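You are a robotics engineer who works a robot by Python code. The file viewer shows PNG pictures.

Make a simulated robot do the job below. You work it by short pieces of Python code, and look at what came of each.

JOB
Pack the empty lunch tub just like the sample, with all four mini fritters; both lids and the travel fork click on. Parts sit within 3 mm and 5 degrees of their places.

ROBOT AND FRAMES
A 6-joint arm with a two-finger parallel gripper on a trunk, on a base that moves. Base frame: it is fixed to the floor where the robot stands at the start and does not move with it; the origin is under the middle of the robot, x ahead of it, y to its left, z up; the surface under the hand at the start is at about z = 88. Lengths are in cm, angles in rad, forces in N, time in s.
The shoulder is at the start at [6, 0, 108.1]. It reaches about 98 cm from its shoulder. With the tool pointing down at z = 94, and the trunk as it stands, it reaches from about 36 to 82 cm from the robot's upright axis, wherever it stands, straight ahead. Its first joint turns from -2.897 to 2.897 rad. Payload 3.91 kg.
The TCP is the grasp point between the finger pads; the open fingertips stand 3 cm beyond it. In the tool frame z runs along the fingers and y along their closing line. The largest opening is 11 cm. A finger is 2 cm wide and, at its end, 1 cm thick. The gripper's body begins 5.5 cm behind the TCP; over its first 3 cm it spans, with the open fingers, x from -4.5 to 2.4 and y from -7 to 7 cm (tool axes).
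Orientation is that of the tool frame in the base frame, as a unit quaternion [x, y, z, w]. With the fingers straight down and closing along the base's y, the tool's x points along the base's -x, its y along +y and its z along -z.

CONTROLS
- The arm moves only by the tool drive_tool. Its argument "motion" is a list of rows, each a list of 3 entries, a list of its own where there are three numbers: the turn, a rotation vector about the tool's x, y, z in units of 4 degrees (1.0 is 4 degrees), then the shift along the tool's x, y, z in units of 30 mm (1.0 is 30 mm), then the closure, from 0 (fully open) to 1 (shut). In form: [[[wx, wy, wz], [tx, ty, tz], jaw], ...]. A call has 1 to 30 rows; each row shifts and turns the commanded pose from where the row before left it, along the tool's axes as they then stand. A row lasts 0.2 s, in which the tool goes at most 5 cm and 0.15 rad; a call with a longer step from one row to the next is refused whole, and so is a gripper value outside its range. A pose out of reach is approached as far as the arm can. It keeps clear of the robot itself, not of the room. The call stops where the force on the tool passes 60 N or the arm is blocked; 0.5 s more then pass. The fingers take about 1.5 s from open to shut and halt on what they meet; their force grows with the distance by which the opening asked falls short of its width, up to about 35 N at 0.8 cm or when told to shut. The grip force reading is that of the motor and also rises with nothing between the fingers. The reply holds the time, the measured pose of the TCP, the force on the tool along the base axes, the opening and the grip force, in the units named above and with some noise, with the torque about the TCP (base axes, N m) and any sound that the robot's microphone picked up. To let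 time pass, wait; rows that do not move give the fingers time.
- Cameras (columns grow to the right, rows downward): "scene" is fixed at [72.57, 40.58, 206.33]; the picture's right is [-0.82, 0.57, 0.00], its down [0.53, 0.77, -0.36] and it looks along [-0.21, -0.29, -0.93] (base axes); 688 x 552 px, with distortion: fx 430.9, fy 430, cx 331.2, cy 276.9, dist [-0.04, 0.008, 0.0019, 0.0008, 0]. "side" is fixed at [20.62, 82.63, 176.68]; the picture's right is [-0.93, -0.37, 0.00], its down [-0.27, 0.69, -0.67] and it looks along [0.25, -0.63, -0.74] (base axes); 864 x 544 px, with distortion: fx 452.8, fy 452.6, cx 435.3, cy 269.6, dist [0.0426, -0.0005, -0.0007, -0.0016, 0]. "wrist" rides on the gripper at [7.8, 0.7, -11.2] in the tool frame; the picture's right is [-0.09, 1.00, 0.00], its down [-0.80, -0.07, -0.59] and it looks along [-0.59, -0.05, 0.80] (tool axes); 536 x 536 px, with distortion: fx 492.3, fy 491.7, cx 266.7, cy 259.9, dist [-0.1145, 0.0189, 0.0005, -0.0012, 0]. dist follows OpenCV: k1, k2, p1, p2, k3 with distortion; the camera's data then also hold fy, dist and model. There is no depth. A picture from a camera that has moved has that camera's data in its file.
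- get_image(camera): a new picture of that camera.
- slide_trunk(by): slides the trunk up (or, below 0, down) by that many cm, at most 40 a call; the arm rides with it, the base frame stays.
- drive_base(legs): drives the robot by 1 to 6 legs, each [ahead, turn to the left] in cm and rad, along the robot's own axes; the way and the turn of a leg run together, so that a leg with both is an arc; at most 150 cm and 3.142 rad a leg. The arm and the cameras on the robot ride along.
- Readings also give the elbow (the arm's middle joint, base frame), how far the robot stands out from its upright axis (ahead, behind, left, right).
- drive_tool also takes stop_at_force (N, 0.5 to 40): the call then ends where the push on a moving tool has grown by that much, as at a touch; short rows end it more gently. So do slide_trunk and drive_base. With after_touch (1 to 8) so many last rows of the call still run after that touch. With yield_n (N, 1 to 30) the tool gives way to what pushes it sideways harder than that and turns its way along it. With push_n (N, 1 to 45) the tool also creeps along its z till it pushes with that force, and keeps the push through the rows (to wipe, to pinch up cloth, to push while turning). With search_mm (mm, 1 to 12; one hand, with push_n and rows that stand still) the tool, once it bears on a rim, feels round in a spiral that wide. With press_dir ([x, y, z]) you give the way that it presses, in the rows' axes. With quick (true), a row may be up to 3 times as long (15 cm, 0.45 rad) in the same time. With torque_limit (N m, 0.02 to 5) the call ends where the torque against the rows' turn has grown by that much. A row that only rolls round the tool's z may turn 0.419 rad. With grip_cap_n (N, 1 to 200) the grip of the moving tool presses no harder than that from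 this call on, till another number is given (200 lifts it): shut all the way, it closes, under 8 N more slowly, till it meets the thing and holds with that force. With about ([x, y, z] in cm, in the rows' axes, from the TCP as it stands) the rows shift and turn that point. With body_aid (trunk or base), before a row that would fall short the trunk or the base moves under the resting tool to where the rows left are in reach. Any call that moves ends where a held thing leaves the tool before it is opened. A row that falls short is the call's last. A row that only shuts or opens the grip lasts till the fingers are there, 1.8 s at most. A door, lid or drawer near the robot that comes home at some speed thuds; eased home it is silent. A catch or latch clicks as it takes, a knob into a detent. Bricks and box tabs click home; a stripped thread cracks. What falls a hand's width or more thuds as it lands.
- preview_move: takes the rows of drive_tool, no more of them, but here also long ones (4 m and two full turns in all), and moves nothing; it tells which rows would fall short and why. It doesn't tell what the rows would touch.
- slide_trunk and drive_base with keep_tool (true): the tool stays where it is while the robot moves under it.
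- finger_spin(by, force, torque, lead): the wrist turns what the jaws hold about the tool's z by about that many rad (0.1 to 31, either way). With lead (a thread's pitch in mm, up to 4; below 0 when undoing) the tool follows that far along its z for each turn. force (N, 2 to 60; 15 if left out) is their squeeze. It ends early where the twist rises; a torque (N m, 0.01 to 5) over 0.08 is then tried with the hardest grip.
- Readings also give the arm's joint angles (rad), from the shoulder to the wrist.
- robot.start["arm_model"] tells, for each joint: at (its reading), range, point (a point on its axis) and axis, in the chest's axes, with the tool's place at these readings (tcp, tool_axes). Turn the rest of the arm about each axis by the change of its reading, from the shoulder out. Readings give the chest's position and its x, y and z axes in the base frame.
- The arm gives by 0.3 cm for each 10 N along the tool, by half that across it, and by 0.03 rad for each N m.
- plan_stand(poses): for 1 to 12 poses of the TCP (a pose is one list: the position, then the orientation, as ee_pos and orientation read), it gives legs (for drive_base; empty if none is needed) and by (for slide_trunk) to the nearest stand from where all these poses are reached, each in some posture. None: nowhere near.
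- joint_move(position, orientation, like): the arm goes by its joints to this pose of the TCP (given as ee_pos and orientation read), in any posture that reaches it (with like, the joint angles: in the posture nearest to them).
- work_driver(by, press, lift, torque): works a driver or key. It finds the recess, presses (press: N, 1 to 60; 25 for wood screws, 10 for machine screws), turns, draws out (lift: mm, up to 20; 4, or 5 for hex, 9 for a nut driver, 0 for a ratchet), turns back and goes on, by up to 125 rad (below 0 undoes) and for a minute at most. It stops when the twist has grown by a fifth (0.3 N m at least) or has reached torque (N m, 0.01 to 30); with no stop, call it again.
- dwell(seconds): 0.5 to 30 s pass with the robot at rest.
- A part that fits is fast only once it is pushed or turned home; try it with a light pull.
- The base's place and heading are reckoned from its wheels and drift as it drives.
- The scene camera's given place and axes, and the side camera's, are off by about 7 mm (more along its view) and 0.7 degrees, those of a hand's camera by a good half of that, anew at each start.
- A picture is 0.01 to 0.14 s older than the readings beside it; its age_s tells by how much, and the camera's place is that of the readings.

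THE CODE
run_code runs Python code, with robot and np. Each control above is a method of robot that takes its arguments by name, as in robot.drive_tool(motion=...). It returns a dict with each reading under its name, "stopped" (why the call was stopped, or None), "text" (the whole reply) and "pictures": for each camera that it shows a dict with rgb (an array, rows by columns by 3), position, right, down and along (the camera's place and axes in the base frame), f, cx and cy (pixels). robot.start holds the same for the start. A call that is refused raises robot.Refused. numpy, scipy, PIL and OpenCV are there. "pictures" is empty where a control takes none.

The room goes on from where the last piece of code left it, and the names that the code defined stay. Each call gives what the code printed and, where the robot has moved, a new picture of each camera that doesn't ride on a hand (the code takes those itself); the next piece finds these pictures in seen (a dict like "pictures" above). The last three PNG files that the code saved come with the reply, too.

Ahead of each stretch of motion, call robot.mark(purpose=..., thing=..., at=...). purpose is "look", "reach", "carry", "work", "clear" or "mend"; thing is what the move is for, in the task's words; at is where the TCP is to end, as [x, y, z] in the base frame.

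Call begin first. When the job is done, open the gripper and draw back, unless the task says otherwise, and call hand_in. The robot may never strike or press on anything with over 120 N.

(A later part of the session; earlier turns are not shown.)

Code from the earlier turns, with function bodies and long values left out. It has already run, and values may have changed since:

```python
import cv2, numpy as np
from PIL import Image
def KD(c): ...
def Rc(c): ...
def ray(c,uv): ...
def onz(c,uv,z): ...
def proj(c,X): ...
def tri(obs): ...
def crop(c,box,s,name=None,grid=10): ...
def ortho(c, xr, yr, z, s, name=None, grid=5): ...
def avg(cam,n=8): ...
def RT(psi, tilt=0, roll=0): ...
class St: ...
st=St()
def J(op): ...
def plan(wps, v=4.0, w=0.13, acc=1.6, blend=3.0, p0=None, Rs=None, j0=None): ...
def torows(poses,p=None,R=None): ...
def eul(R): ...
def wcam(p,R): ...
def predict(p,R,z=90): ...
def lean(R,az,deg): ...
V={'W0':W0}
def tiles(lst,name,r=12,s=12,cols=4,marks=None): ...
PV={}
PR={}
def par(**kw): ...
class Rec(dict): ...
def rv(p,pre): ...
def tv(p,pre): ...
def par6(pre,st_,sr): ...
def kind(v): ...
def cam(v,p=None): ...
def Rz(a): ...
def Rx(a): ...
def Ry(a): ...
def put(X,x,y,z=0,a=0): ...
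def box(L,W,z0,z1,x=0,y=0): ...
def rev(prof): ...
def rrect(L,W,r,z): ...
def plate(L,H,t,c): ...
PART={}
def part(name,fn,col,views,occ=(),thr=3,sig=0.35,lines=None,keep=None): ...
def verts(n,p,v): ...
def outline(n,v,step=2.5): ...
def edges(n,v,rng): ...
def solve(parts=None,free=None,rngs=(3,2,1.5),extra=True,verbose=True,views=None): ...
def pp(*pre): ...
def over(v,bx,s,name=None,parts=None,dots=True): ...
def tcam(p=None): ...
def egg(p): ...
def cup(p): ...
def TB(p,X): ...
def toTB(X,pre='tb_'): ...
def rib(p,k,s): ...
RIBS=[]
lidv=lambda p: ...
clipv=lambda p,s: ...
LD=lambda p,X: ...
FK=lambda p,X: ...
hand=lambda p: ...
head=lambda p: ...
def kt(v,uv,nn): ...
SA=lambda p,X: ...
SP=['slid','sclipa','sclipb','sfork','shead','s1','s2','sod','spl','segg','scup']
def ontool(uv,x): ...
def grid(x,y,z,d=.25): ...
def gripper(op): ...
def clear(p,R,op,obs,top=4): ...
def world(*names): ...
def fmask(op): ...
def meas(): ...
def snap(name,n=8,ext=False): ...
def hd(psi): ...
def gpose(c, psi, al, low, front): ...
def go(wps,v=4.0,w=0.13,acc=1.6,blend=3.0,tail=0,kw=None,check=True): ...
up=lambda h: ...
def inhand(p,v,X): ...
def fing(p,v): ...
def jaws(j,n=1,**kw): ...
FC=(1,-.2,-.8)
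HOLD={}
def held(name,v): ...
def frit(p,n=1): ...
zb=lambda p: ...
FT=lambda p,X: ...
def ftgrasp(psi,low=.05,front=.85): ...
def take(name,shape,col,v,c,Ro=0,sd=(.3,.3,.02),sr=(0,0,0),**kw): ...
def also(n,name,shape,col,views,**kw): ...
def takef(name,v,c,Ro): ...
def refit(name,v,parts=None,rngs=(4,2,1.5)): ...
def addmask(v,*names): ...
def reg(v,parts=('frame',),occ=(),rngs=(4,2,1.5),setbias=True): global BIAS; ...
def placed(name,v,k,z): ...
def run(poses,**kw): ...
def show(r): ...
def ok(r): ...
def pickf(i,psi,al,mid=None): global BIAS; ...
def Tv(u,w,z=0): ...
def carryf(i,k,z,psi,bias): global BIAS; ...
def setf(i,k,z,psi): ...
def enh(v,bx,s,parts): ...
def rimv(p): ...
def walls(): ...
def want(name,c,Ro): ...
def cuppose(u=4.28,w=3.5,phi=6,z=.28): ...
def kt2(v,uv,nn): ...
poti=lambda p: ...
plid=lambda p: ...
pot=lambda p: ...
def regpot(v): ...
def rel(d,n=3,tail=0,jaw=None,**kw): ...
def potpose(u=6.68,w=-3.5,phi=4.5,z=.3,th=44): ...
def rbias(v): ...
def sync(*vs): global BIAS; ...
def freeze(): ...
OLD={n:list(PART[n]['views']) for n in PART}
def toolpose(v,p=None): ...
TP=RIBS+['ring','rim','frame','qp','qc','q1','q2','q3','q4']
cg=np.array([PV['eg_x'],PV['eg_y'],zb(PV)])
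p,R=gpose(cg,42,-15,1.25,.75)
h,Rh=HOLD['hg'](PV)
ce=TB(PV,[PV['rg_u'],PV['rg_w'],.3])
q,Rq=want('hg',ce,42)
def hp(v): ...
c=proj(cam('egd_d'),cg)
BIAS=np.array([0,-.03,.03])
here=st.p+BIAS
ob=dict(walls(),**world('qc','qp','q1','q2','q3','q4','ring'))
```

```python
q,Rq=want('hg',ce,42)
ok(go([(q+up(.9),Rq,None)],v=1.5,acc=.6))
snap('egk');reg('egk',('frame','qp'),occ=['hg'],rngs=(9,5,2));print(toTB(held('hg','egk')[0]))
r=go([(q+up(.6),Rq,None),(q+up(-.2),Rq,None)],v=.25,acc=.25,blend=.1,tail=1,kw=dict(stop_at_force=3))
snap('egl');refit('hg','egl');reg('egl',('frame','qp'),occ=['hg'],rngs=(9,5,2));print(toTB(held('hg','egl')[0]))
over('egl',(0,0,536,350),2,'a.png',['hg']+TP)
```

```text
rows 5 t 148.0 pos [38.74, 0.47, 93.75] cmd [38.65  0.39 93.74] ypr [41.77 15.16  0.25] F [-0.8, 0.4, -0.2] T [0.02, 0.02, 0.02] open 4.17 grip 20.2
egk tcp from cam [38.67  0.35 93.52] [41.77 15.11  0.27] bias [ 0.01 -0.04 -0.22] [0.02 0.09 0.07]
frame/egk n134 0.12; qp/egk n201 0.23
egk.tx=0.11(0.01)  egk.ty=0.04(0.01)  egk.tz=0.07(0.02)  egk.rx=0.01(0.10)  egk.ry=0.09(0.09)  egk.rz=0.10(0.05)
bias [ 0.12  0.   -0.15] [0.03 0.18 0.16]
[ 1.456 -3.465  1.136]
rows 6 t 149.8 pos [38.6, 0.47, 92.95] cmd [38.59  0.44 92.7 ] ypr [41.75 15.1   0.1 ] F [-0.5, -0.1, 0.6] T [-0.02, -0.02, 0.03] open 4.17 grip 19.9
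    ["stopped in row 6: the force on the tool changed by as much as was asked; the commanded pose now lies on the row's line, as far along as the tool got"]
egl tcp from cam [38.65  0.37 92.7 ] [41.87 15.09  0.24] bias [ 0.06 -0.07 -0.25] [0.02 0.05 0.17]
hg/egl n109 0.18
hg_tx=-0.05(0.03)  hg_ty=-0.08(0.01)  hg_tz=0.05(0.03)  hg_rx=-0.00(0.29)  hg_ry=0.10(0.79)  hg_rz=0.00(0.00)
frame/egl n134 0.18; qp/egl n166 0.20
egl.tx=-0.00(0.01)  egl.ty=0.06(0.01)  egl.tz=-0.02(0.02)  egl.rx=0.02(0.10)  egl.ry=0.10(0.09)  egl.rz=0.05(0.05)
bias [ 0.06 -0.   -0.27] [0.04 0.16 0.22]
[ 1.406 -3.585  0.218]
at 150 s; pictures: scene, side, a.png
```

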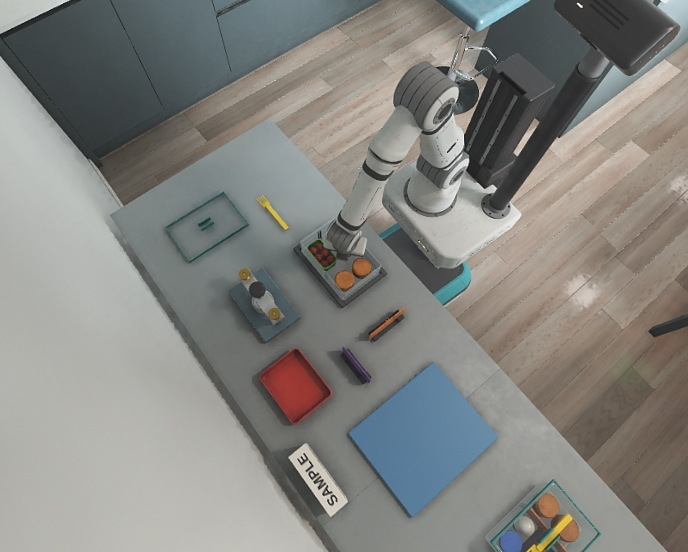

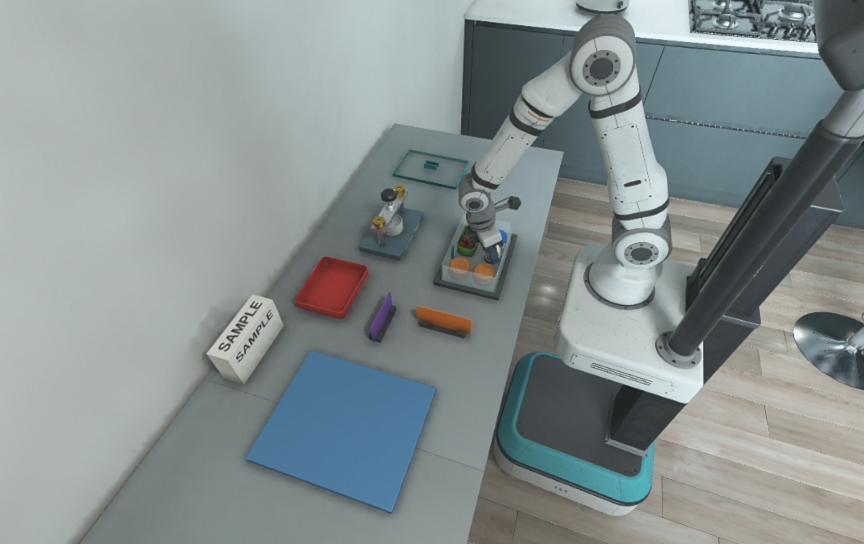

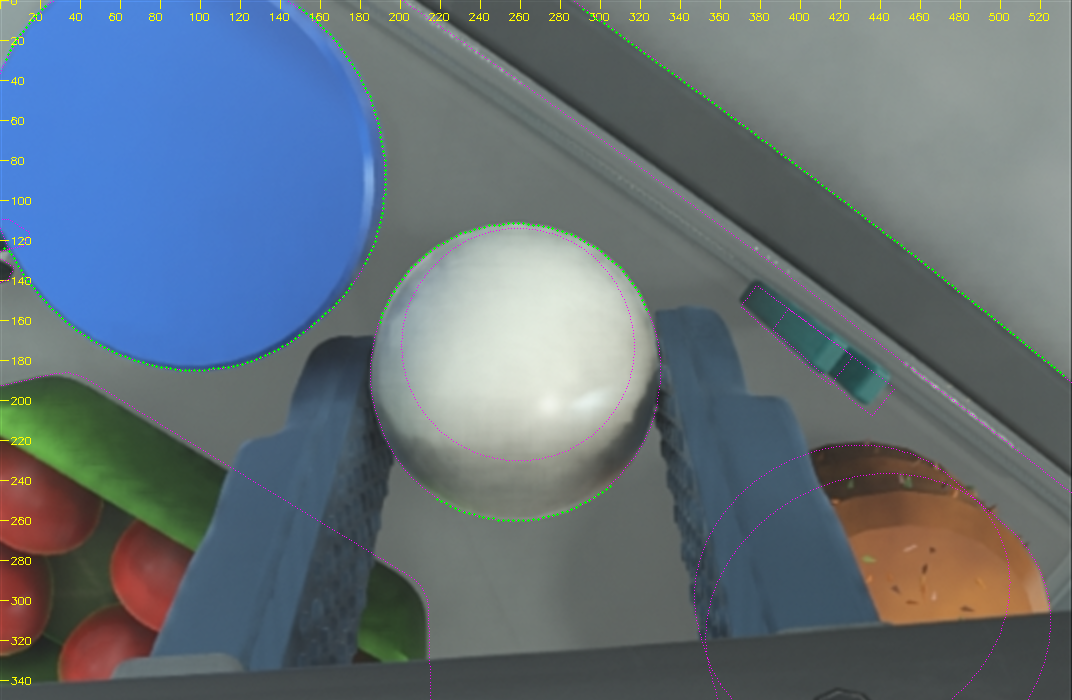

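```python
robot.mark(purpose='clear',thing='egg',at=(q+up(8)).tolist())
jaws(J(4.85));snap('egm');reg('egm',('frame','qp'),occ=['hg'],rngs=(9,5,2))
par(qe_u=(1.4,.3),qe_w=(-3.55,.3),qe_z=(.27,.05),qe_rx=(0,.5),qe_ry=(0,.5),qe_rz=(0,0))
part('qe',lambda p:TB(p,egg(p)@rv(p,'qe_').T+[p['qe_u'],p['qe_w'],p['qe_z']]),(1,1,.5),[]);refit('qe','egm',rngs=(6,3,2))
par(cu_t=(.25,.1),cu_e=(.05,.05),sa_z=(0,.2),su_z=(.3,.03))
SA=lambda p,X:put(X,p['sa_x'],p['sa_y'],p['zt']+p['sa_z'],p['sa_a'])
cupi=lambda p:rrect(p['cu_L']-2*p['cu_t'],p['cu_W']-2*p['cu_t'],p['cu_r']-p['cu_t'],p['cu_H']-p['cu_e'])
part('qci',lambda p:TB(p,put(cupi(p),p['qc_u'],p['qc_w'],p['qc_z'],p['qc_a'])),(0,-1,0),['t1','egj'],occ=[('hg','egj')])
part('scupi',lambda p:SA(p,put(cupi(p),p['su_u'],p['su_w'],p['tb_f'],p['su_a'])),(0,-1,0),['D'],occ=['sfork','shead','sclipa','sclipb'])
part('srib1',lambda p:SA(p,rib(p,1,-1)),(-1,-.1,-.1),['D'],occ=['sod']);part('srib2',lambda p:SA(p,rib(p,2,-1)),(-1,-.1,-.1),['D'],occ=['spl'],keep=lambda v,uv,nn:nn[:,0]+nn[:,1]>.3)
part('spd',lambda p:SA(p,put(plate(p['pd_L'],p['dv_H'],p['dv_t'],p['dv_c']),p['spd_u'],0,p['tb_f'])),(0,-1,.3),['D'],occ=['sfork','shead','sclipa','spl','sod','srib2']);par(spd_u=(4.1,.2))
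for n in SP:PART[n]['views']=OLD[n]
for k in PV:
    if k[:3] in('sa_','su_','sp_','s1_','s2_','sf_','se_','sl_') and k not in('sa_z','sp_z','su_z'):PR[k]=(PV[k],.3)
for k in('qc_u','qc_w'):PR[k]=(PV[k],.3)
for n in('qc','rib2a','rib2b','ring','q1'):PART[n]['views']=['t1','egj'];PART[n]['occ']=[o for o in PART[n]['occ'] if o not in('rib2a','rib2b')]+[('hg','egj')]
PART['rib2a']['occ'].append(('rib2b','t1'));PART['rib2b']['occ'].append(('rib2a','t1'))
SP2=SP+['scupi','srib1','srib2','spd']
solve(SP2+TP+['qci'],free=['sa_','su_','sp_','s1_','s2_','sf_','se_','sl_','spd_','cu_','qc_','qp_','t1.','egj.','tb_x','tb_y','tb_a','D.'],extra=False,rngs=(3,2,1.5),verbose=False)
pp('sa_','sl_','su_','sp_','s1_','s2_','sf_','se_','spd_','cu_','qc_','qp_','tb_')
over('D',(205,45,425,195),6,'a.png',SP2);over('t1',(100,60,340,320),4,'b.png',TP+['qci'])
```

```text
t 150.3 pos [38.61, 0.48, 92.93] cmd [38.59  0.44 92.95] ypr [41.75 15.1   0.1 ] F [0.6, -0.4, -0.2] T [-0.01, 0.01, 0.02] open 4.87 grip 0.1
    ['mean force: [-0.13, -0.01, 0.59]']
egm tcp from cam [38.66  0.37 92.68] [41.88 15.09  0.24] bias [ 0.07 -0.07 -0.27] [0.02 0.06 0.18]
frame/egm n133 0.18; qp/egm n158 0.20
egm.tx=0.00(0.01)  egm.ty=0.06(0.01)  egm.tz=-0.02(0.02)  egm.rx=0.01(0.10)  egm.ry=0.10(0.09)  egm.rz=0.05(0.05)
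bias [ 0.07 -0.   -0.29] [0.03 0.16 0.22]
qe/egm n139 0.20
qe_u=1.41(0.02)  qe_w=-3.58(0.02)  qe_z=0.23(0.02)  qe_rx=0.05(0.47)  qe_ry=-0.05(0.47)  qe_rz=0.00(0.00)
sa_x=44.57(0.02)  sa_y=86.71(0.03)  sa_a=2.22(0.08)  sa_z=-0.03(0.06)
sl_z=5.88(0.03)
su_u=4.28(0.02)  su_w=3.57(0.02)  su_a=0.07(0.18)  su_z=0.30(0.00)
sp_u=6.71(0.02)  sp_w=-3.53(0.02)  sp_z=4.21(0.03)
s1_u=-6.16(0.01)  s1_w=-3.24(0.02)
s2_u=-6.18(0.01)  s2_w=3.19(0.02)
sf_u=-7.56(0.02)  sf_w=-0.07(0.02)  sf_z=1.13(0.06)
se_u=1.48(0.07)  se_w=-3.49(0.04)  se_z=-0.02(0.21)
spd_u=4.17(0.06)
cu_x=50.70(0.03)  cu_y=50.00(0.02)  cu_a=24.74(0.13)  cu_L=9.22(0.02)  cu_W=5.17(0.02)  cu_H=3.42(0.04)  cu_r=1.23(0.02)  cu_d=0.42(0.01)  cu_t=0.28(0.01)  cu_e=-0.03(0.02)
qc_u=4.12(0.01)  qc_w=3.50(0.02)  qc_z=0.34(0.04)  qc_a=-0.04(0.10)
qp_u=6.62(0.01)  qp_w=-3.62(0.01)  qp_z=3.25(0.01)
tb_x=41.35(0.01)  tb_y=1.31(0.01)  tb_a=-87.24(0.04)  tb_L=20.47(0.02)  tb_W=13.82(0.03)  tb_H=6.55(0.02)  tb_r=0.75(0.04)  tb_f=0.32(0.02)
at 150 s; pictures: scene, side, a.png, b.png
```

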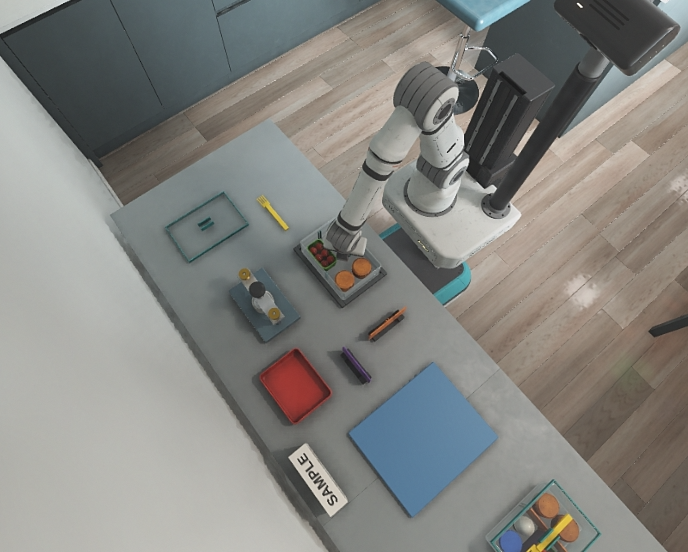

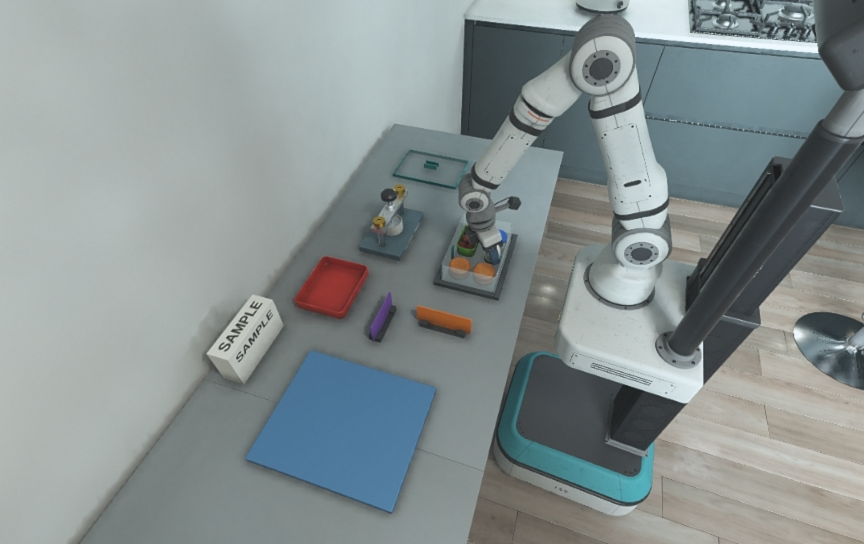

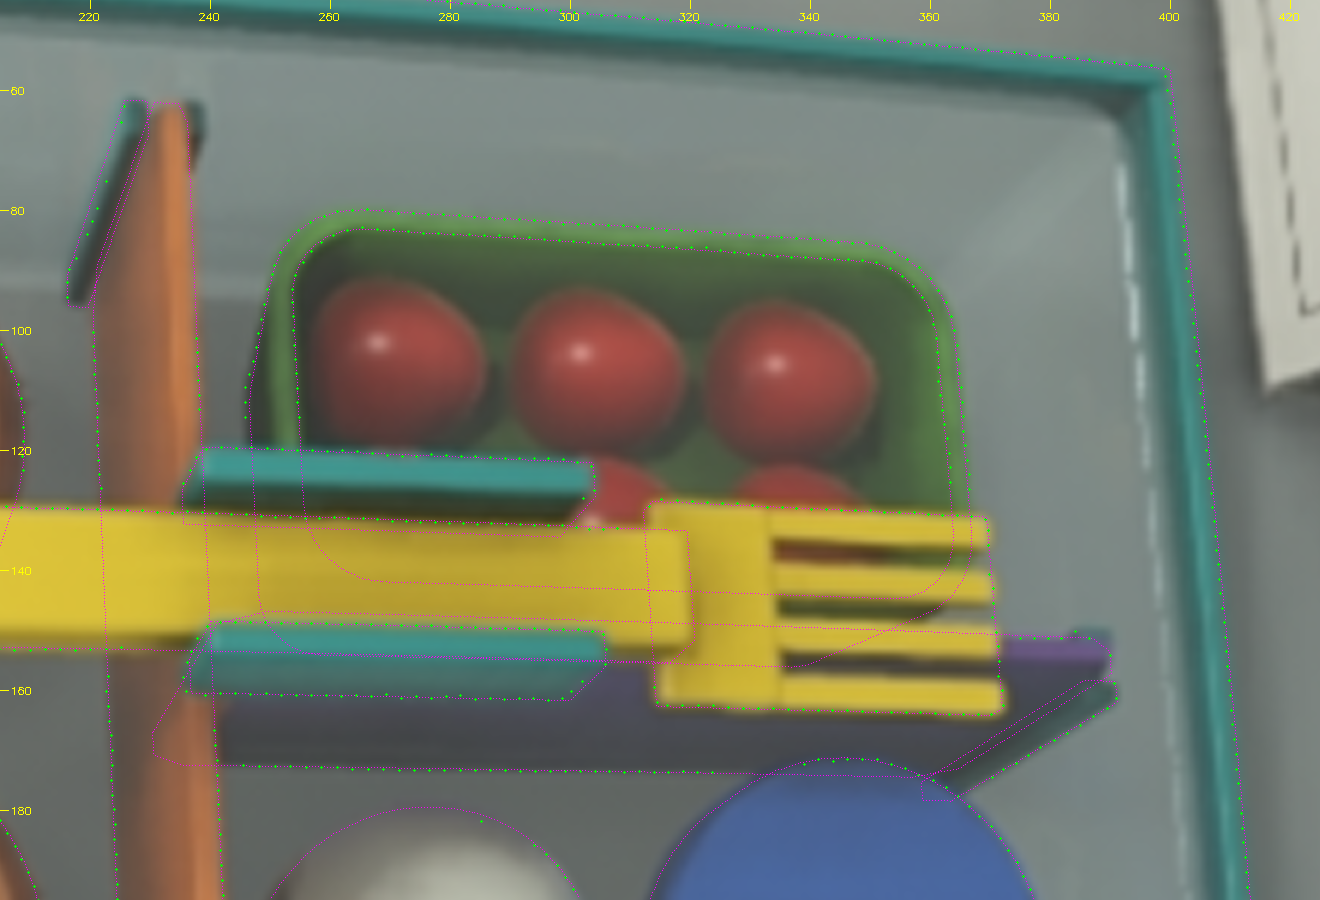

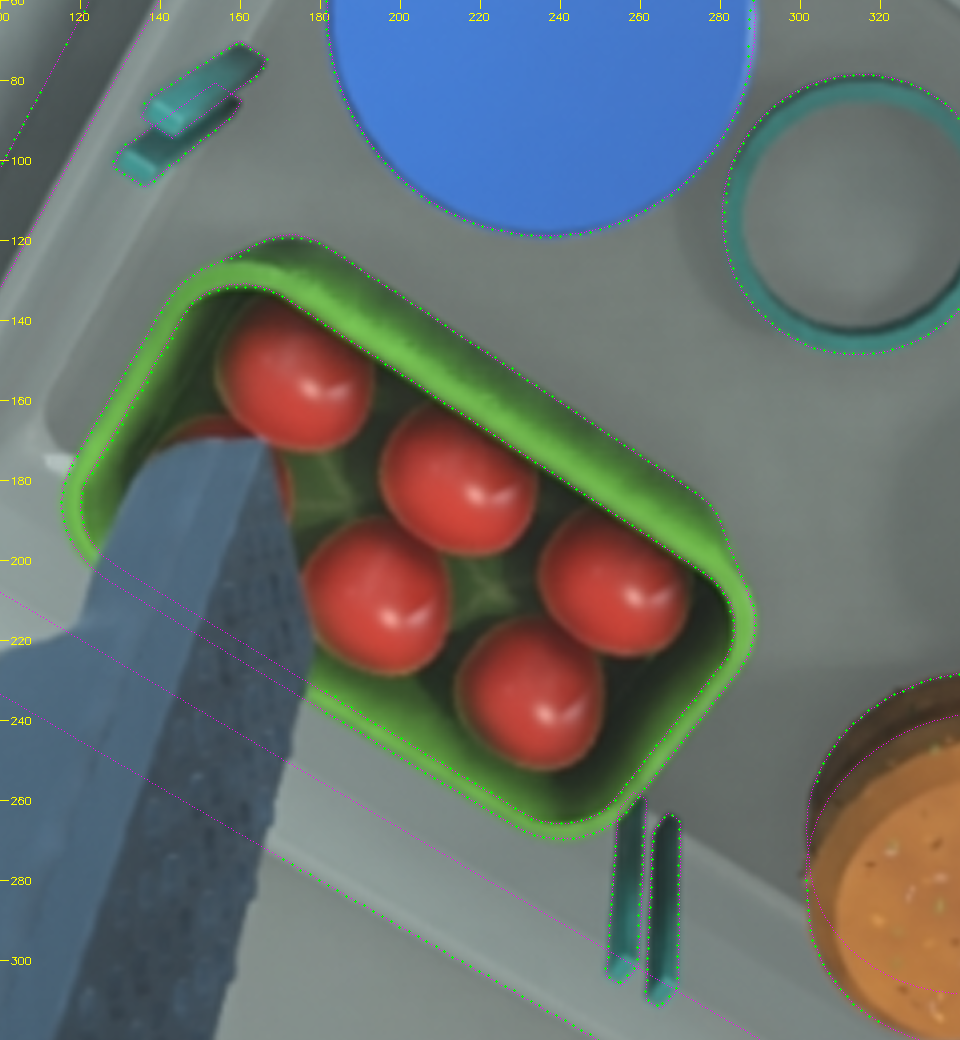

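```python
for n in PART:PART[n]['views']=[]
for k in PV:
    if k[:3] in('cu_','qc_','qp_','qe_'):PR[k]=(PV[k],min(PR[k][1],.03))
odv=lambda p:plate(p['od_L'],p['dv_H'],p['dv_t'],p['dv_c'])
co=np.array([PV['od_x'],PV['od_y'],PV['zt']+PV['dv_z']]);R=RT(PV['od_a']);p=co-1.8*hd(PV['od_a'])+up(PV['dv_H']-1.5+3)
ob=dict(walls(),**world('qc','qp','q1','q2','q3','q4','qe'))
for op in(.3,1.0,1.3):print(clear(TB(PV,[PV['rb_u'],-1.8,7.3]),RT(2.76),op,ob))
robot.mark(purpose='reach',thing='orange divider',at=p.tolist())
BIAS=np.array([.05,0,-.2]);here=st.p+BIAS
ok(go([([here[0]+.3,here[1]+.3,100.5],None,None),([here[0]+.5,here[1]+4,100.7],RT(36,-12),None),([p[0],p[1],100.7],R,J(3.2)),(p+up(2.5),R,None)],blend=[2,2,2.5],v=3.5,acc=1.2))
snap('oda')
par(od_x=(PV['od_x'],.15),od_y=(PV['od_y'],.05),od_a=(PV['od_a'],.3),od_l=(0,1))
PART['od']['views']=['oda'];PART['od']['occ']+=[(n,'oda') for n in('ob1','ob2','or1','or2')]
solve(['od'],free=['oda.','od_x','od_y','od_a','od_l'],extra=False,rngs=(6,3,2));pp('oda.','od_')
over('oda',(0,0,536,350),2.4,'a.png',['od','or1','or2','pd','ob1','ob2'])
```

```text
[('qe', 0.45), ('q2', 0.92), ('qc', 1.82), ('q3', 2.28)]
[('qe', 0.15), ('q2', 0.68), ('qc', 1.71), ('q3', 2.15)]
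[('qe', 0.02), ('q2', 0.64), ('qc', 1.66), ('q3', 2.09)]
rows 13 t 153.5 pos [40.22, 24.69, 97.96] cmd [40.32 24.65 98.12] ypr [ 3.21  0.24 -0.22] F [-0.3, 0.0, -0.2] T [0.02, -0.03, -0.02] open 3.28 grip 0.1
oda tcp from cam [40.27 24.62 97.88] [ 3.05  0.27 -0.03] bias [-0.05 -0.03 -0.24] [-0.04  0.27  0.11]
od/oda n172 0.09
oda.tx=-0.00(0.08)  oda.ty=0.02(0.05)  oda.tz=0.01(0.09)  oda.rx=0.00(0.10)  oda.ry=-0.00(0.10)  oda.rz=0.01(0.10)
od_x=42.18(0.08)  od_y=24.74(0.04)  od_a=2.86(0.11)  od_L=13.15(0.03)  od_l=0.18(0.14)  od_rx=0.00(0.00)  od_rs=0.40(0.00)  od_rt=0.30(0.00)  od_rd=0.50(0.00)  od_rh=5.00(0.00)
at 154 s; pictures: scene, side, a.png
```

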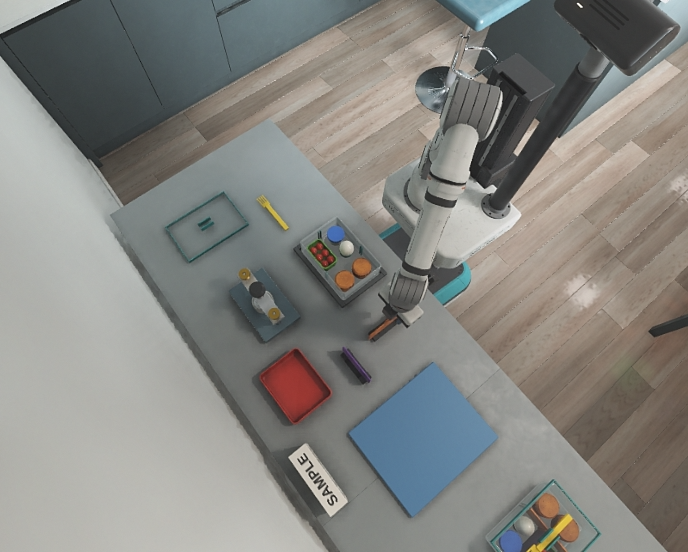

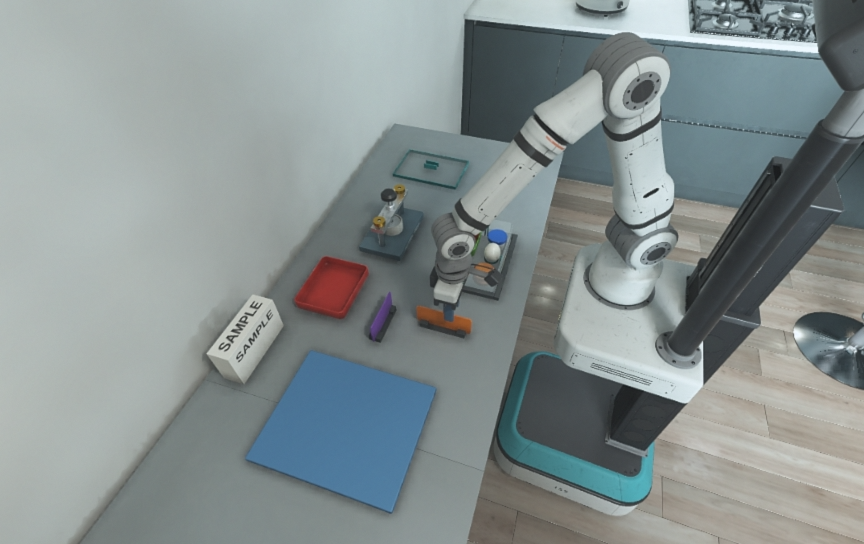

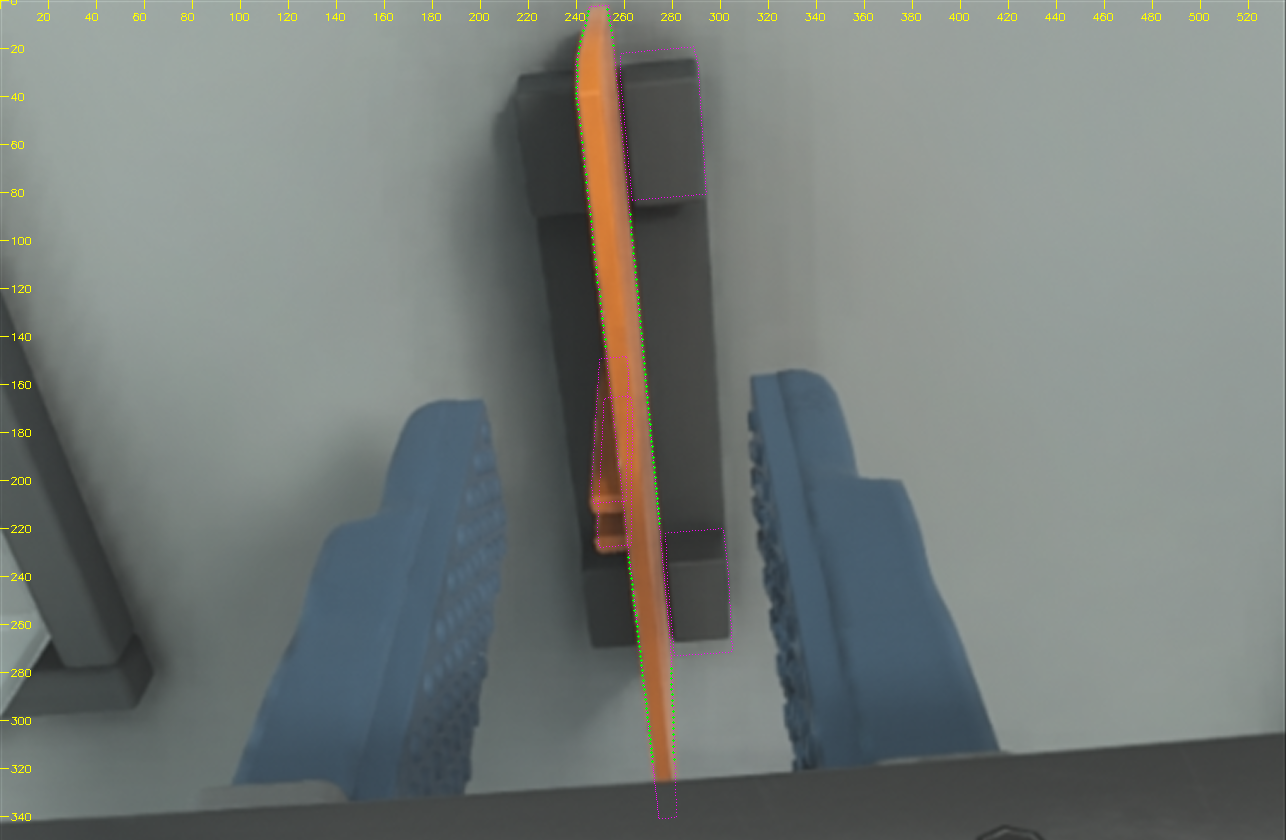

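```python
BIAS=toolpose('oda')[0]-st.p;sync('egm','oda')
co=np.array([PV['od_x'],PV['od_y'],PV['zt']+PV['dv_z']]);R=RT(PV['od_a']);p=co-1.72*hd(PV['od_a'])+up(PV['dv_H']-1.35+3)+[0,-.02,0]
ok(go([(p,R,J(2.0))],v=1,acc=.5));jaws(1.,grip_cap_n=200);snap('odc')
take('ho',odv,FC,'odc',co,PV['od_a'],sd=(.2,.1,.1),sr=(.4,.15,.4));refit('ho','odc',rngs=(8,4,2));print(HOLD['ho'](PV))
over('odc',(130,0,390,330),3.5,'a.png',['ho'])
```

```text
synced [-0.004  0.212  0.173]
rows 5 t 154.8 pos [40.35, 24.77, 95.69] cmd [40.46 24.63 95.57] ypr [ 2.64 -0.    0.11] F [0.8, 0.7, 0.1] T [0.0, 0.01, -0.03] open 1.98 grip 0.0
t 155.6 pos [40.36, 24.78, 95.66] cmd [40.46 24.63 95.57] ypr [ 2.64 -0.    0.11] F [-0.3, 0.2, 0.3] T [0.02, -0.01, 0.02] open 0.18 grip 35.0
    ['mean force: [0.05, 0.08, -0.06]']
odc tcp from cam [40.5  24.53 95.7 ] [ 2.58 -0.15  0.22] bias [ 0.04 -0.11  0.12] [ 0.22 -0.14 -0.28]
ho/odc n108 0.12
ho_tx=0.07(0.02)  ho_ty=-0.09(0.01)  ho_tz=0.02(0.10)  ho_rx=0.42(0.09)  ho_ry=0.01(0.15)  ho_rz=-0.06(0.15)
(array([-1.737,  0.021,  7.293]), array([[-1.   ,  0.004, -0.003],
       [ 0.004,  1.   , -0.004],
       [ 0.003, -0.004, -1.   ]]))
at 156 s; pictures: scene, side, a.png
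```

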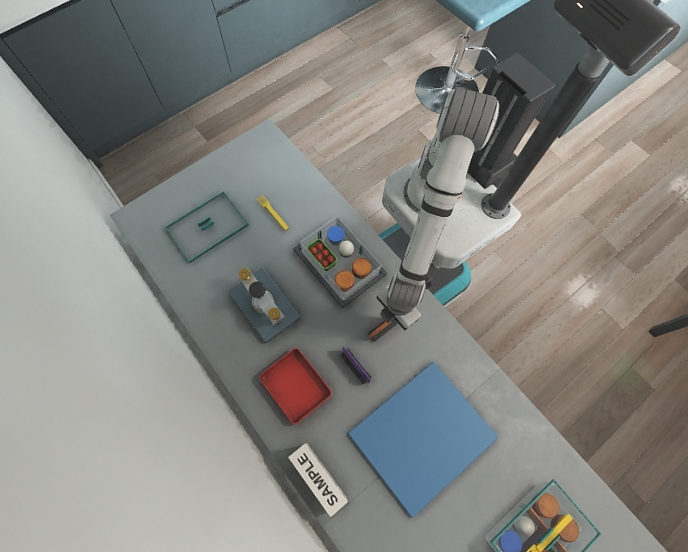

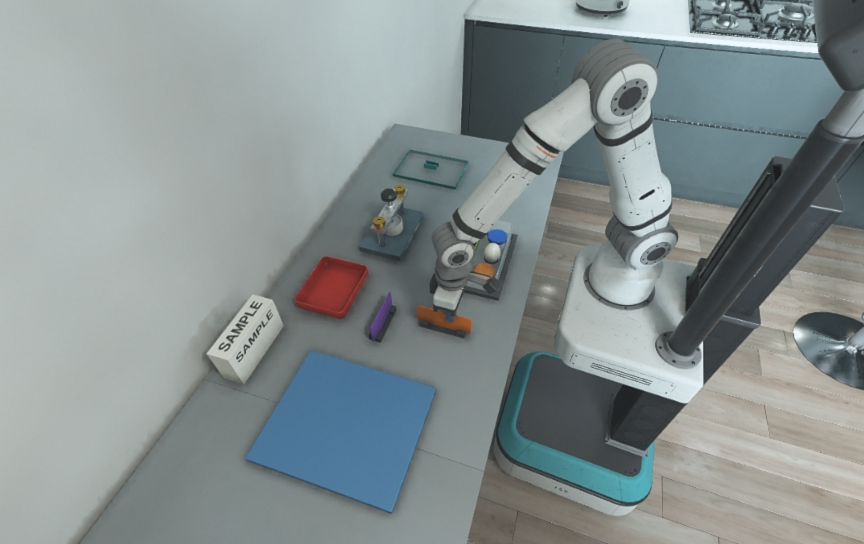

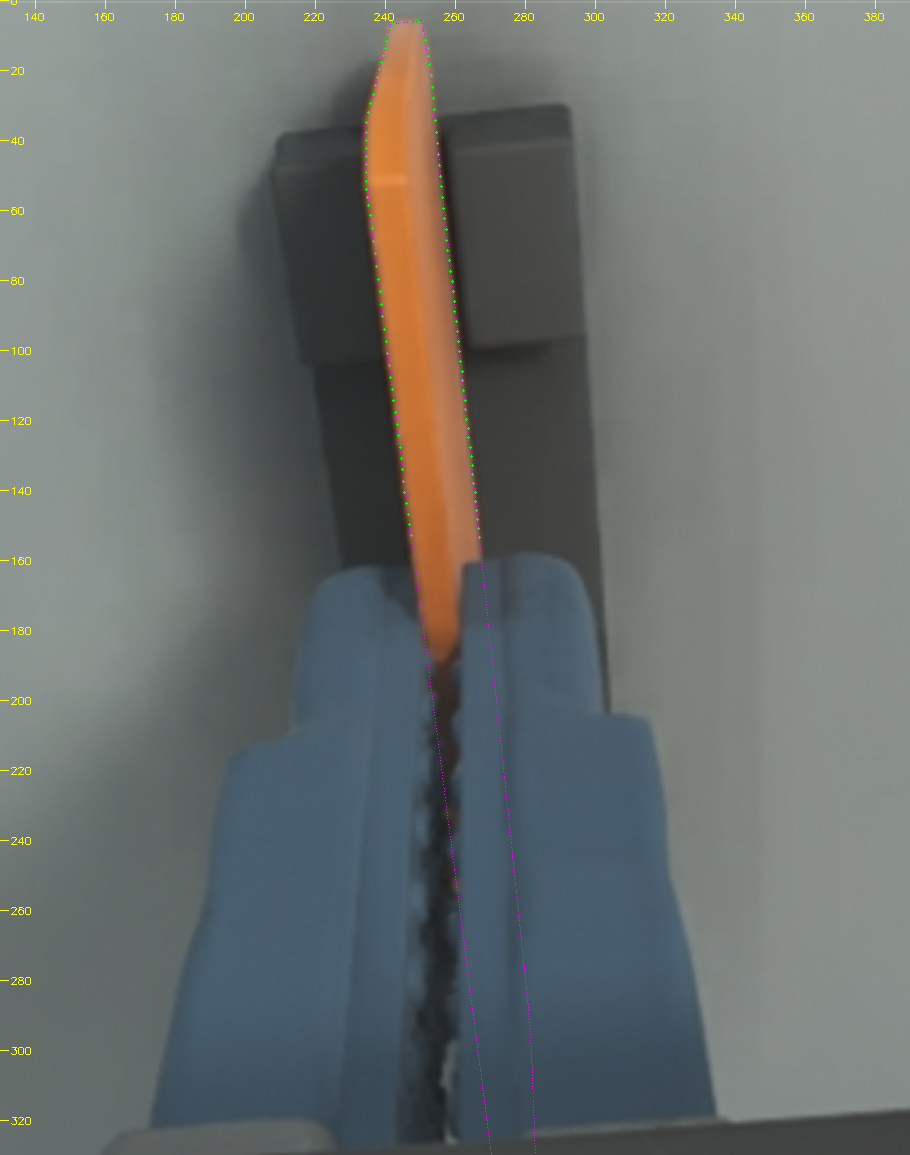

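```python
def odpose(z=.3): return want('ho',TB(PV,[PV['rb_u'],0,z]),PV['tb_a']+90)
q,Rq=odpose()
robot.mark(purpose='carry',thing='orange divider',at=q.tolist())
BIAS=np.array([-.03,0,.05]);here=st.p+BIAS
ok(go([(here+up(8.3),None,None),(q+up(8.3),Rq,None),(q+up(6.7),Rq,None)],blend=[2.5,1.2],v=3,acc=1.0))
snap('odj',ext=True);refit('ho','odj')
def ends(name,v,L):
    c,Ro=held(name,v);return toTB([c-Ro[:,0]*L/2,c+Ro[:,0]*L/2,c+Ro[:,2]*5.5])
print(ends('ho','odj',13.15))
over('odj',(0,0,536,350),2.4,'a.png',['ho','qe']+TP)
```

```text
rows 14 t 158.9 pos [39.5, 3.16, 102.45] cmd [ 39.54   3.08 102.34] ypr [ 2.64 -0.11 -0.35] F [0.1, -0.3, -1.0] T [0.03, 0.02, 0.01] open 0.18 grip 35.3
odj tcp from cam [ 39.63   3.06 102.29] [ 2.67 -0.01 -0.37] bias [ 0.09 -0.02 -0.05] [-0.17  0.14  0.12]
ho/odj n109 0.06
ho_tx=0.07(0.02)  ho_ty=-0.11(0.01)  ho_tz=0.01(0.10)  ho_rx=0.22(0.09)  ho_ry=0.01(0.15)  ho_rz=-0.16(0.14)
[[-1.788 -6.477  6.91 ]
 [-1.791  6.673  6.877]
 [-1.825  0.112 12.393]]
at 159 s; pictures: scene, side, a.png
```

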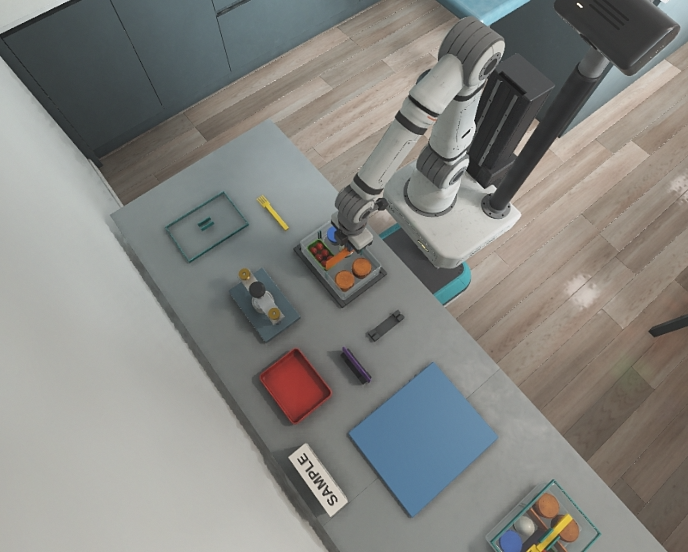

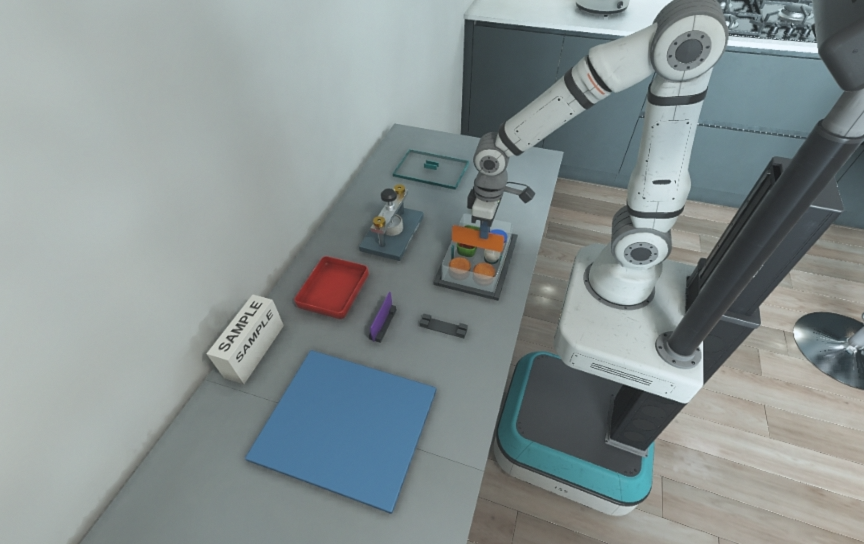

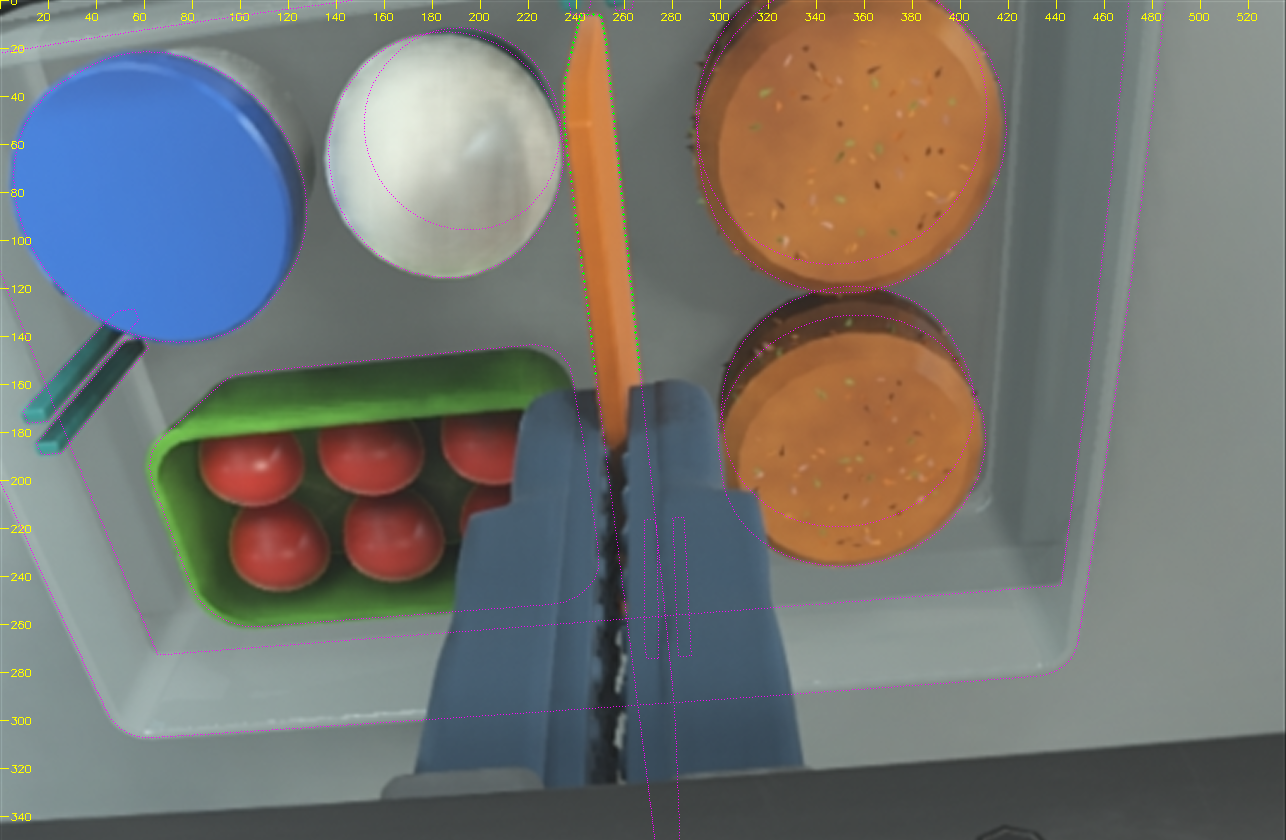

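```python
PART['rib2a']['occ'].append('qp');PART['rib2b']['occ'].append('qp')
PART['rim']['keep']=lambda v,uv,nn:(nn[:,1]>.2)|((v=='t1')&(uv[:,0]<90)&(uv[:,1]>185))
PART['qe']['keep']=lambda v,uv,nn:nn[:,1]-nn[:,0]>-.5
for n in('q2','q3'):PART[n]['keep']=lambda v,uv,nn,n=n:(nn[:,1]>0)&((n=='q3')|(v[:2]!='od')|(abs(nn[:,0])>.4))
for n in TP+['qci']:PART[n]['views']=['t1']
for n in('qc','qci','rib2a','rib2b','ring','q1','qp','frame'):PART[n]['views'].append('egj')
PART['qe']['views']=['egm']
TR=('qp','qe','qc','qci','q2','q3','rim','rib2a','rib2b')
reg('odj',TR,occ=['ho'],rngs=(4,2,1.5))
solve(TP+['qci','qe'],free=['t1.','egj.','odj.','tb_x','tb_y','tb_a','qp_','qc_','qe_','q1_','q2_','q3_','q4_'],extra=False,rngs=(2,1.5),verbose=False);pp('odj.','tb_','qp_','qc_','qe_','q2_','q3_')
print(ends('ho','odj',13.15))
def correct(v):
    global BIAS
    BIAS=toolpose(v)[0]-st.p;sync(v)
correct('odj');q,Rq=odpose()
ok(go([(q+up(6.3),Rq,None),(q+up(5.25),Rq,None)],v=.5,acc=.3,blend=.2))
snap('odk');reg('odk',TR,occ=['ho'],rngs=(6,3,1.5));print(ends('ho','odk',13.15))
over('odk',(200,0,300,70),12,'a.png',['ho','rib0a','rib0b','rim'])
```

```text
qp/odj n163 0.40; qe/odj n81 0.23; qc/odj n140 0.33; qci/odj n126 0.14; q2/odj n64 0.31; q3/odj n45 0.19; rim/odj n147 0.29; rib2a/odj n42 0.20; rib2b/odj n53 0.19
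odj.tx=0.00(0.01)  odj.ty=0.03(0.01)  odj.tz=0.01(0.01)  odj.rx=0.15(0.06)  odj.ry=0.05(0.06)  odj.rz=-0.02(0.03)
bias [ 0.09  0.01 -0.04] [-0.02  0.19  0.1 ]
odj.tx=0.01(0.02)  odj.ty=0.03(0.02)  odj.tz=0.01(0.02)  odj.rx=0.16(0.07)  odj.ry=0.05(0.07)  odj.rz=-0.03(0.06)
tb_x=41.35(0.01)  tb_y=1.31(0.01)  tb_a=-87.23(0.05)  tb_L=20.47(0.02)  tb_W=13.82(0.03)  tb_H=6.55(0.02)  tb_r=0.75(0.04)  tb_f=0.32(0.02)
qp_u=6.62(0.01)  qp_w=-3.63(0.01)  qp_z=3.28(0.02)
qc_u=4.12(0.01)  qc_w=3.49(0.01)  qc_z=0.36(0.01)  qc_a=-0.04(0.03)
qe_u=1.41(0.01)  qe_w=-3.58(0.01)  qe_z=0.23(0.02)  qe_rx=0.05(0.03)  qe_ry=-0.05(0.03)  qe_rz=0.00(0.00)
q2_u=-6.02(0.01)  q2_w=-3.19(0.01)  q2_z=2.00(0.02)
q3_u=-6.05(0.02)  q3_w=3.19(0.02)  q3_z=2.00(0.04)
[[-1.834 -6.474  6.927]
 [-1.829  6.676  6.883]
 [-1.851  0.119 12.405]]
synced [-0.012  0.19   0.09 ]
rows 5 t 160.1 pos [39.33, 2.97, 101.02] cmd [ 39.51   3.08 100.94] ypr [ 2.75 -0.57 -0.01] F [-0.8, -0.1, 1.0] T [0.06, 0.03, 0.0] open 0.18 grip 34.6
odk tcp from cam [ 39.42   3.01 100.95] [ 2.61 -0.46  0.08] bias [-0.09 -0.07  0.01] [ 0.09 -0.3  -0.05]
qp/odk n135 0.36; qe/odk n86 0.26; qc/odk n142 0.26; qci/odk n132 0.19; q2/odk n71 0.12; q3/odk n46 0.11; rim/odk n139 0.27; rib2a/odk n35 0.25; rib2b/odk n51 0.20
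odk.tx=0.08(0.01)  odk.ty=0.05(0.01)  odk.tz=0.01(0.01)  odk.rx=0.15(0.05)  odk.ry=0.10(0.06)  odk.rz=0.06(0.03)
bias [-0.01 -0.02  0.02] [ 0.24 -0.2   0.02]
[[-1.854 -6.558  5.555]
 [-1.857  6.592  5.603]
 [-1.834 -0.004 11.079]]
at 160 s; pictures: scene, side, a.png
```

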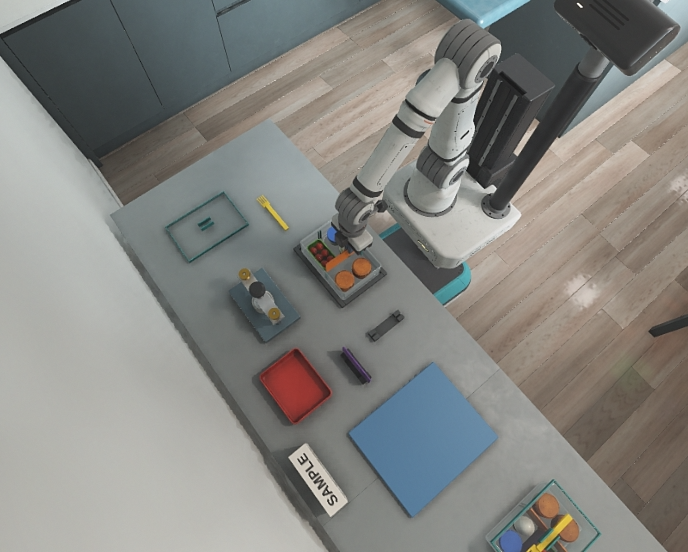

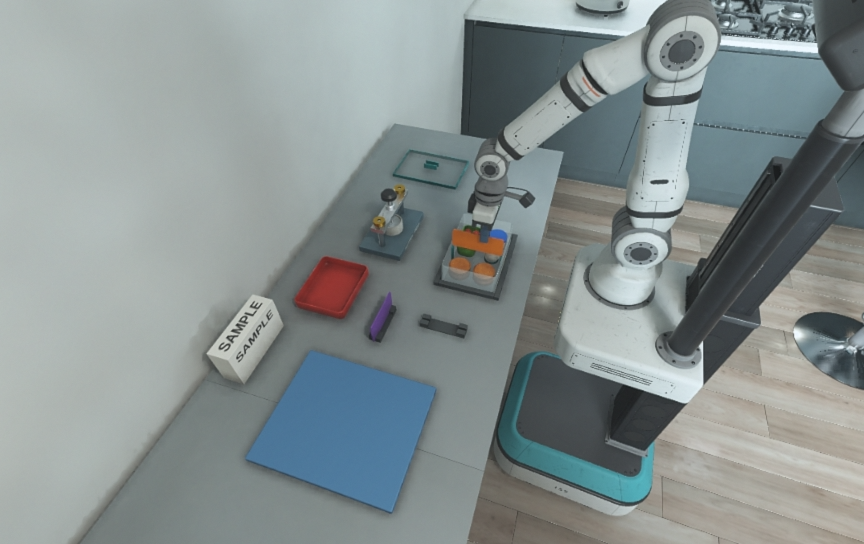

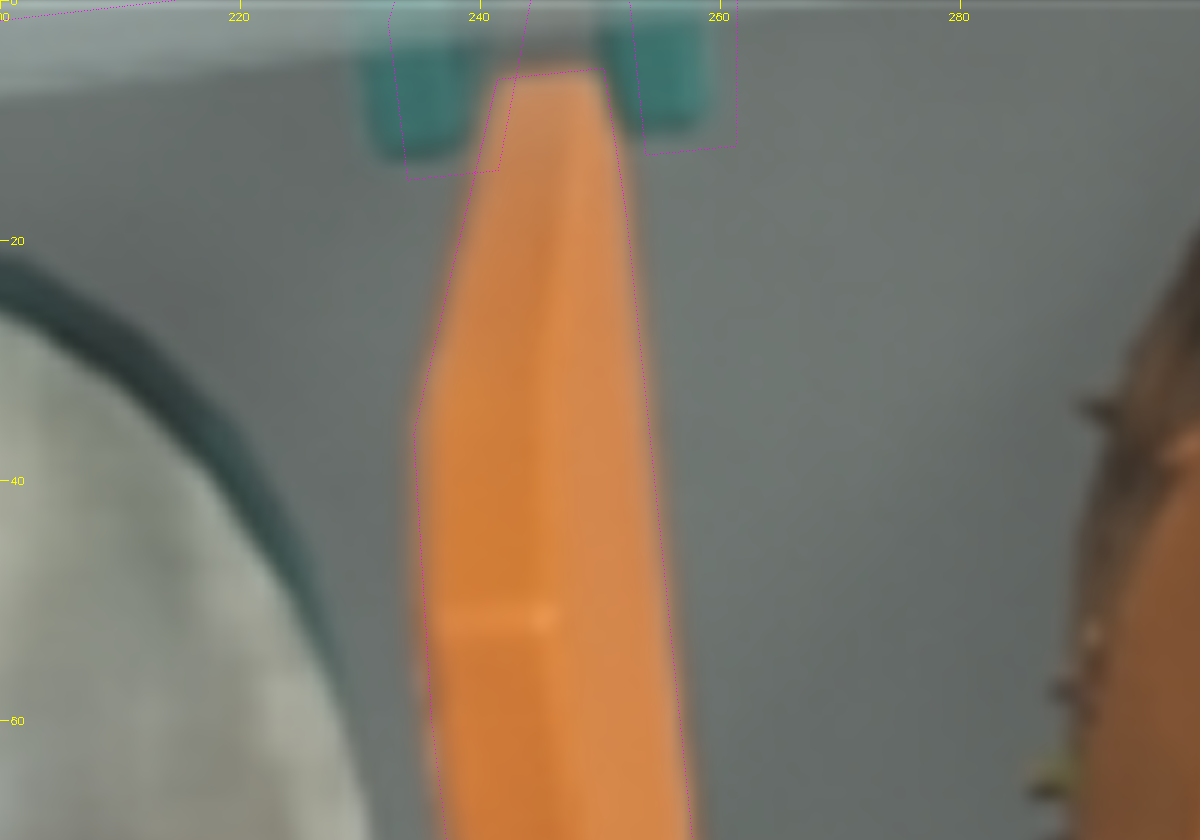

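```python
par(rd_0=(.06,.1),rd_1=(0,.03),rd_w0=(-.03,.1))
def rib(p,k,s):
    if k==2: return box(p['rb_d'],p['rb_t'],p['tb_f'],p['rb_h'],p['rb_e'],s*p['rb_s'])
    return box(p['rb_t'],p['rb_d'],p['tb_f'],p['rb_h'],p['rb_u']+p['rd_%d'%k]+s*p['rb_s'],(2*k-1)*p['rb_w']+(p['rd_w0'] if k==0 else 0))
EXTRA={}
EXTRA['r0']=lambda p:((proj(cam('odk',p),TB(p,[[p['rb_u']+p['rd_0']+s*p['rb_s'],-p['rb_w']+p['rd_w0']+p['rb_d']/2,p['rb_h']] for s in(1,-1)]))-[(235.1,13.3),(255.0,11.3)])/.3).ravel()
for n in('rib0a','rib0b'):PART[n]['views']=['t1','egj']
for n in('rib1a','rib1b'):PART[n]['views']=['t1']
solve(TP+['qci','qe'],free=['t1.','egj.','odj.','odk.','tb_x','tb_y','tb_a','qp_','qc_','qe_','q1_','q2_','q3_','q4_','rd_'],rngs=(2,1.5),verbose=False);pp('odk.','tb_','rd_');print(EXTRA['r0'](PV))
print(ends('ho','odk',13.15),PV['rb_u']+PV['rd_0'],PV['rb_u']+PV['rd_1'])
Image.fromarray(np.hstack([over('t1',(230,250,290,320),8,None,RIBS),over('t1',(370,80,430,150),8,None,RIBS),over('egj',(345,100,405,170),8,None,RIBS)])).save('a.png')
```

```text
odk.tx=0.08(0.01)  odk.ty=0.05(0.01)  odk.tz=0.01(0.01)  odk.rx=0.14(0.05)  odk.ry=0.06(0.07)  odk.rz=0.07(0.04)
tb_x=41.35(0.01)  tb_y=1.32(0.01)  tb_a=-87.18(0.05)  tb_L=20.47(0.02)  tb_W=13.82(0.03)  tb_H=6.55(0.02)  tb_r=0.75(0.04)  tb_f=0.32(0.02)
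rd_0=0.08(0.01)  rd_1=0.03(0.01)  rd_w0=-0.05(0.01)
[ 0.107 -0.199  0.029 -0.473]
[[-1.856 -6.549  5.547]
 [-1.85   6.601  5.604]
 [-1.832  0.002 11.075]] -1.769048230412401 -1.8216075136615892
at 160 s; pictures: a.png
```

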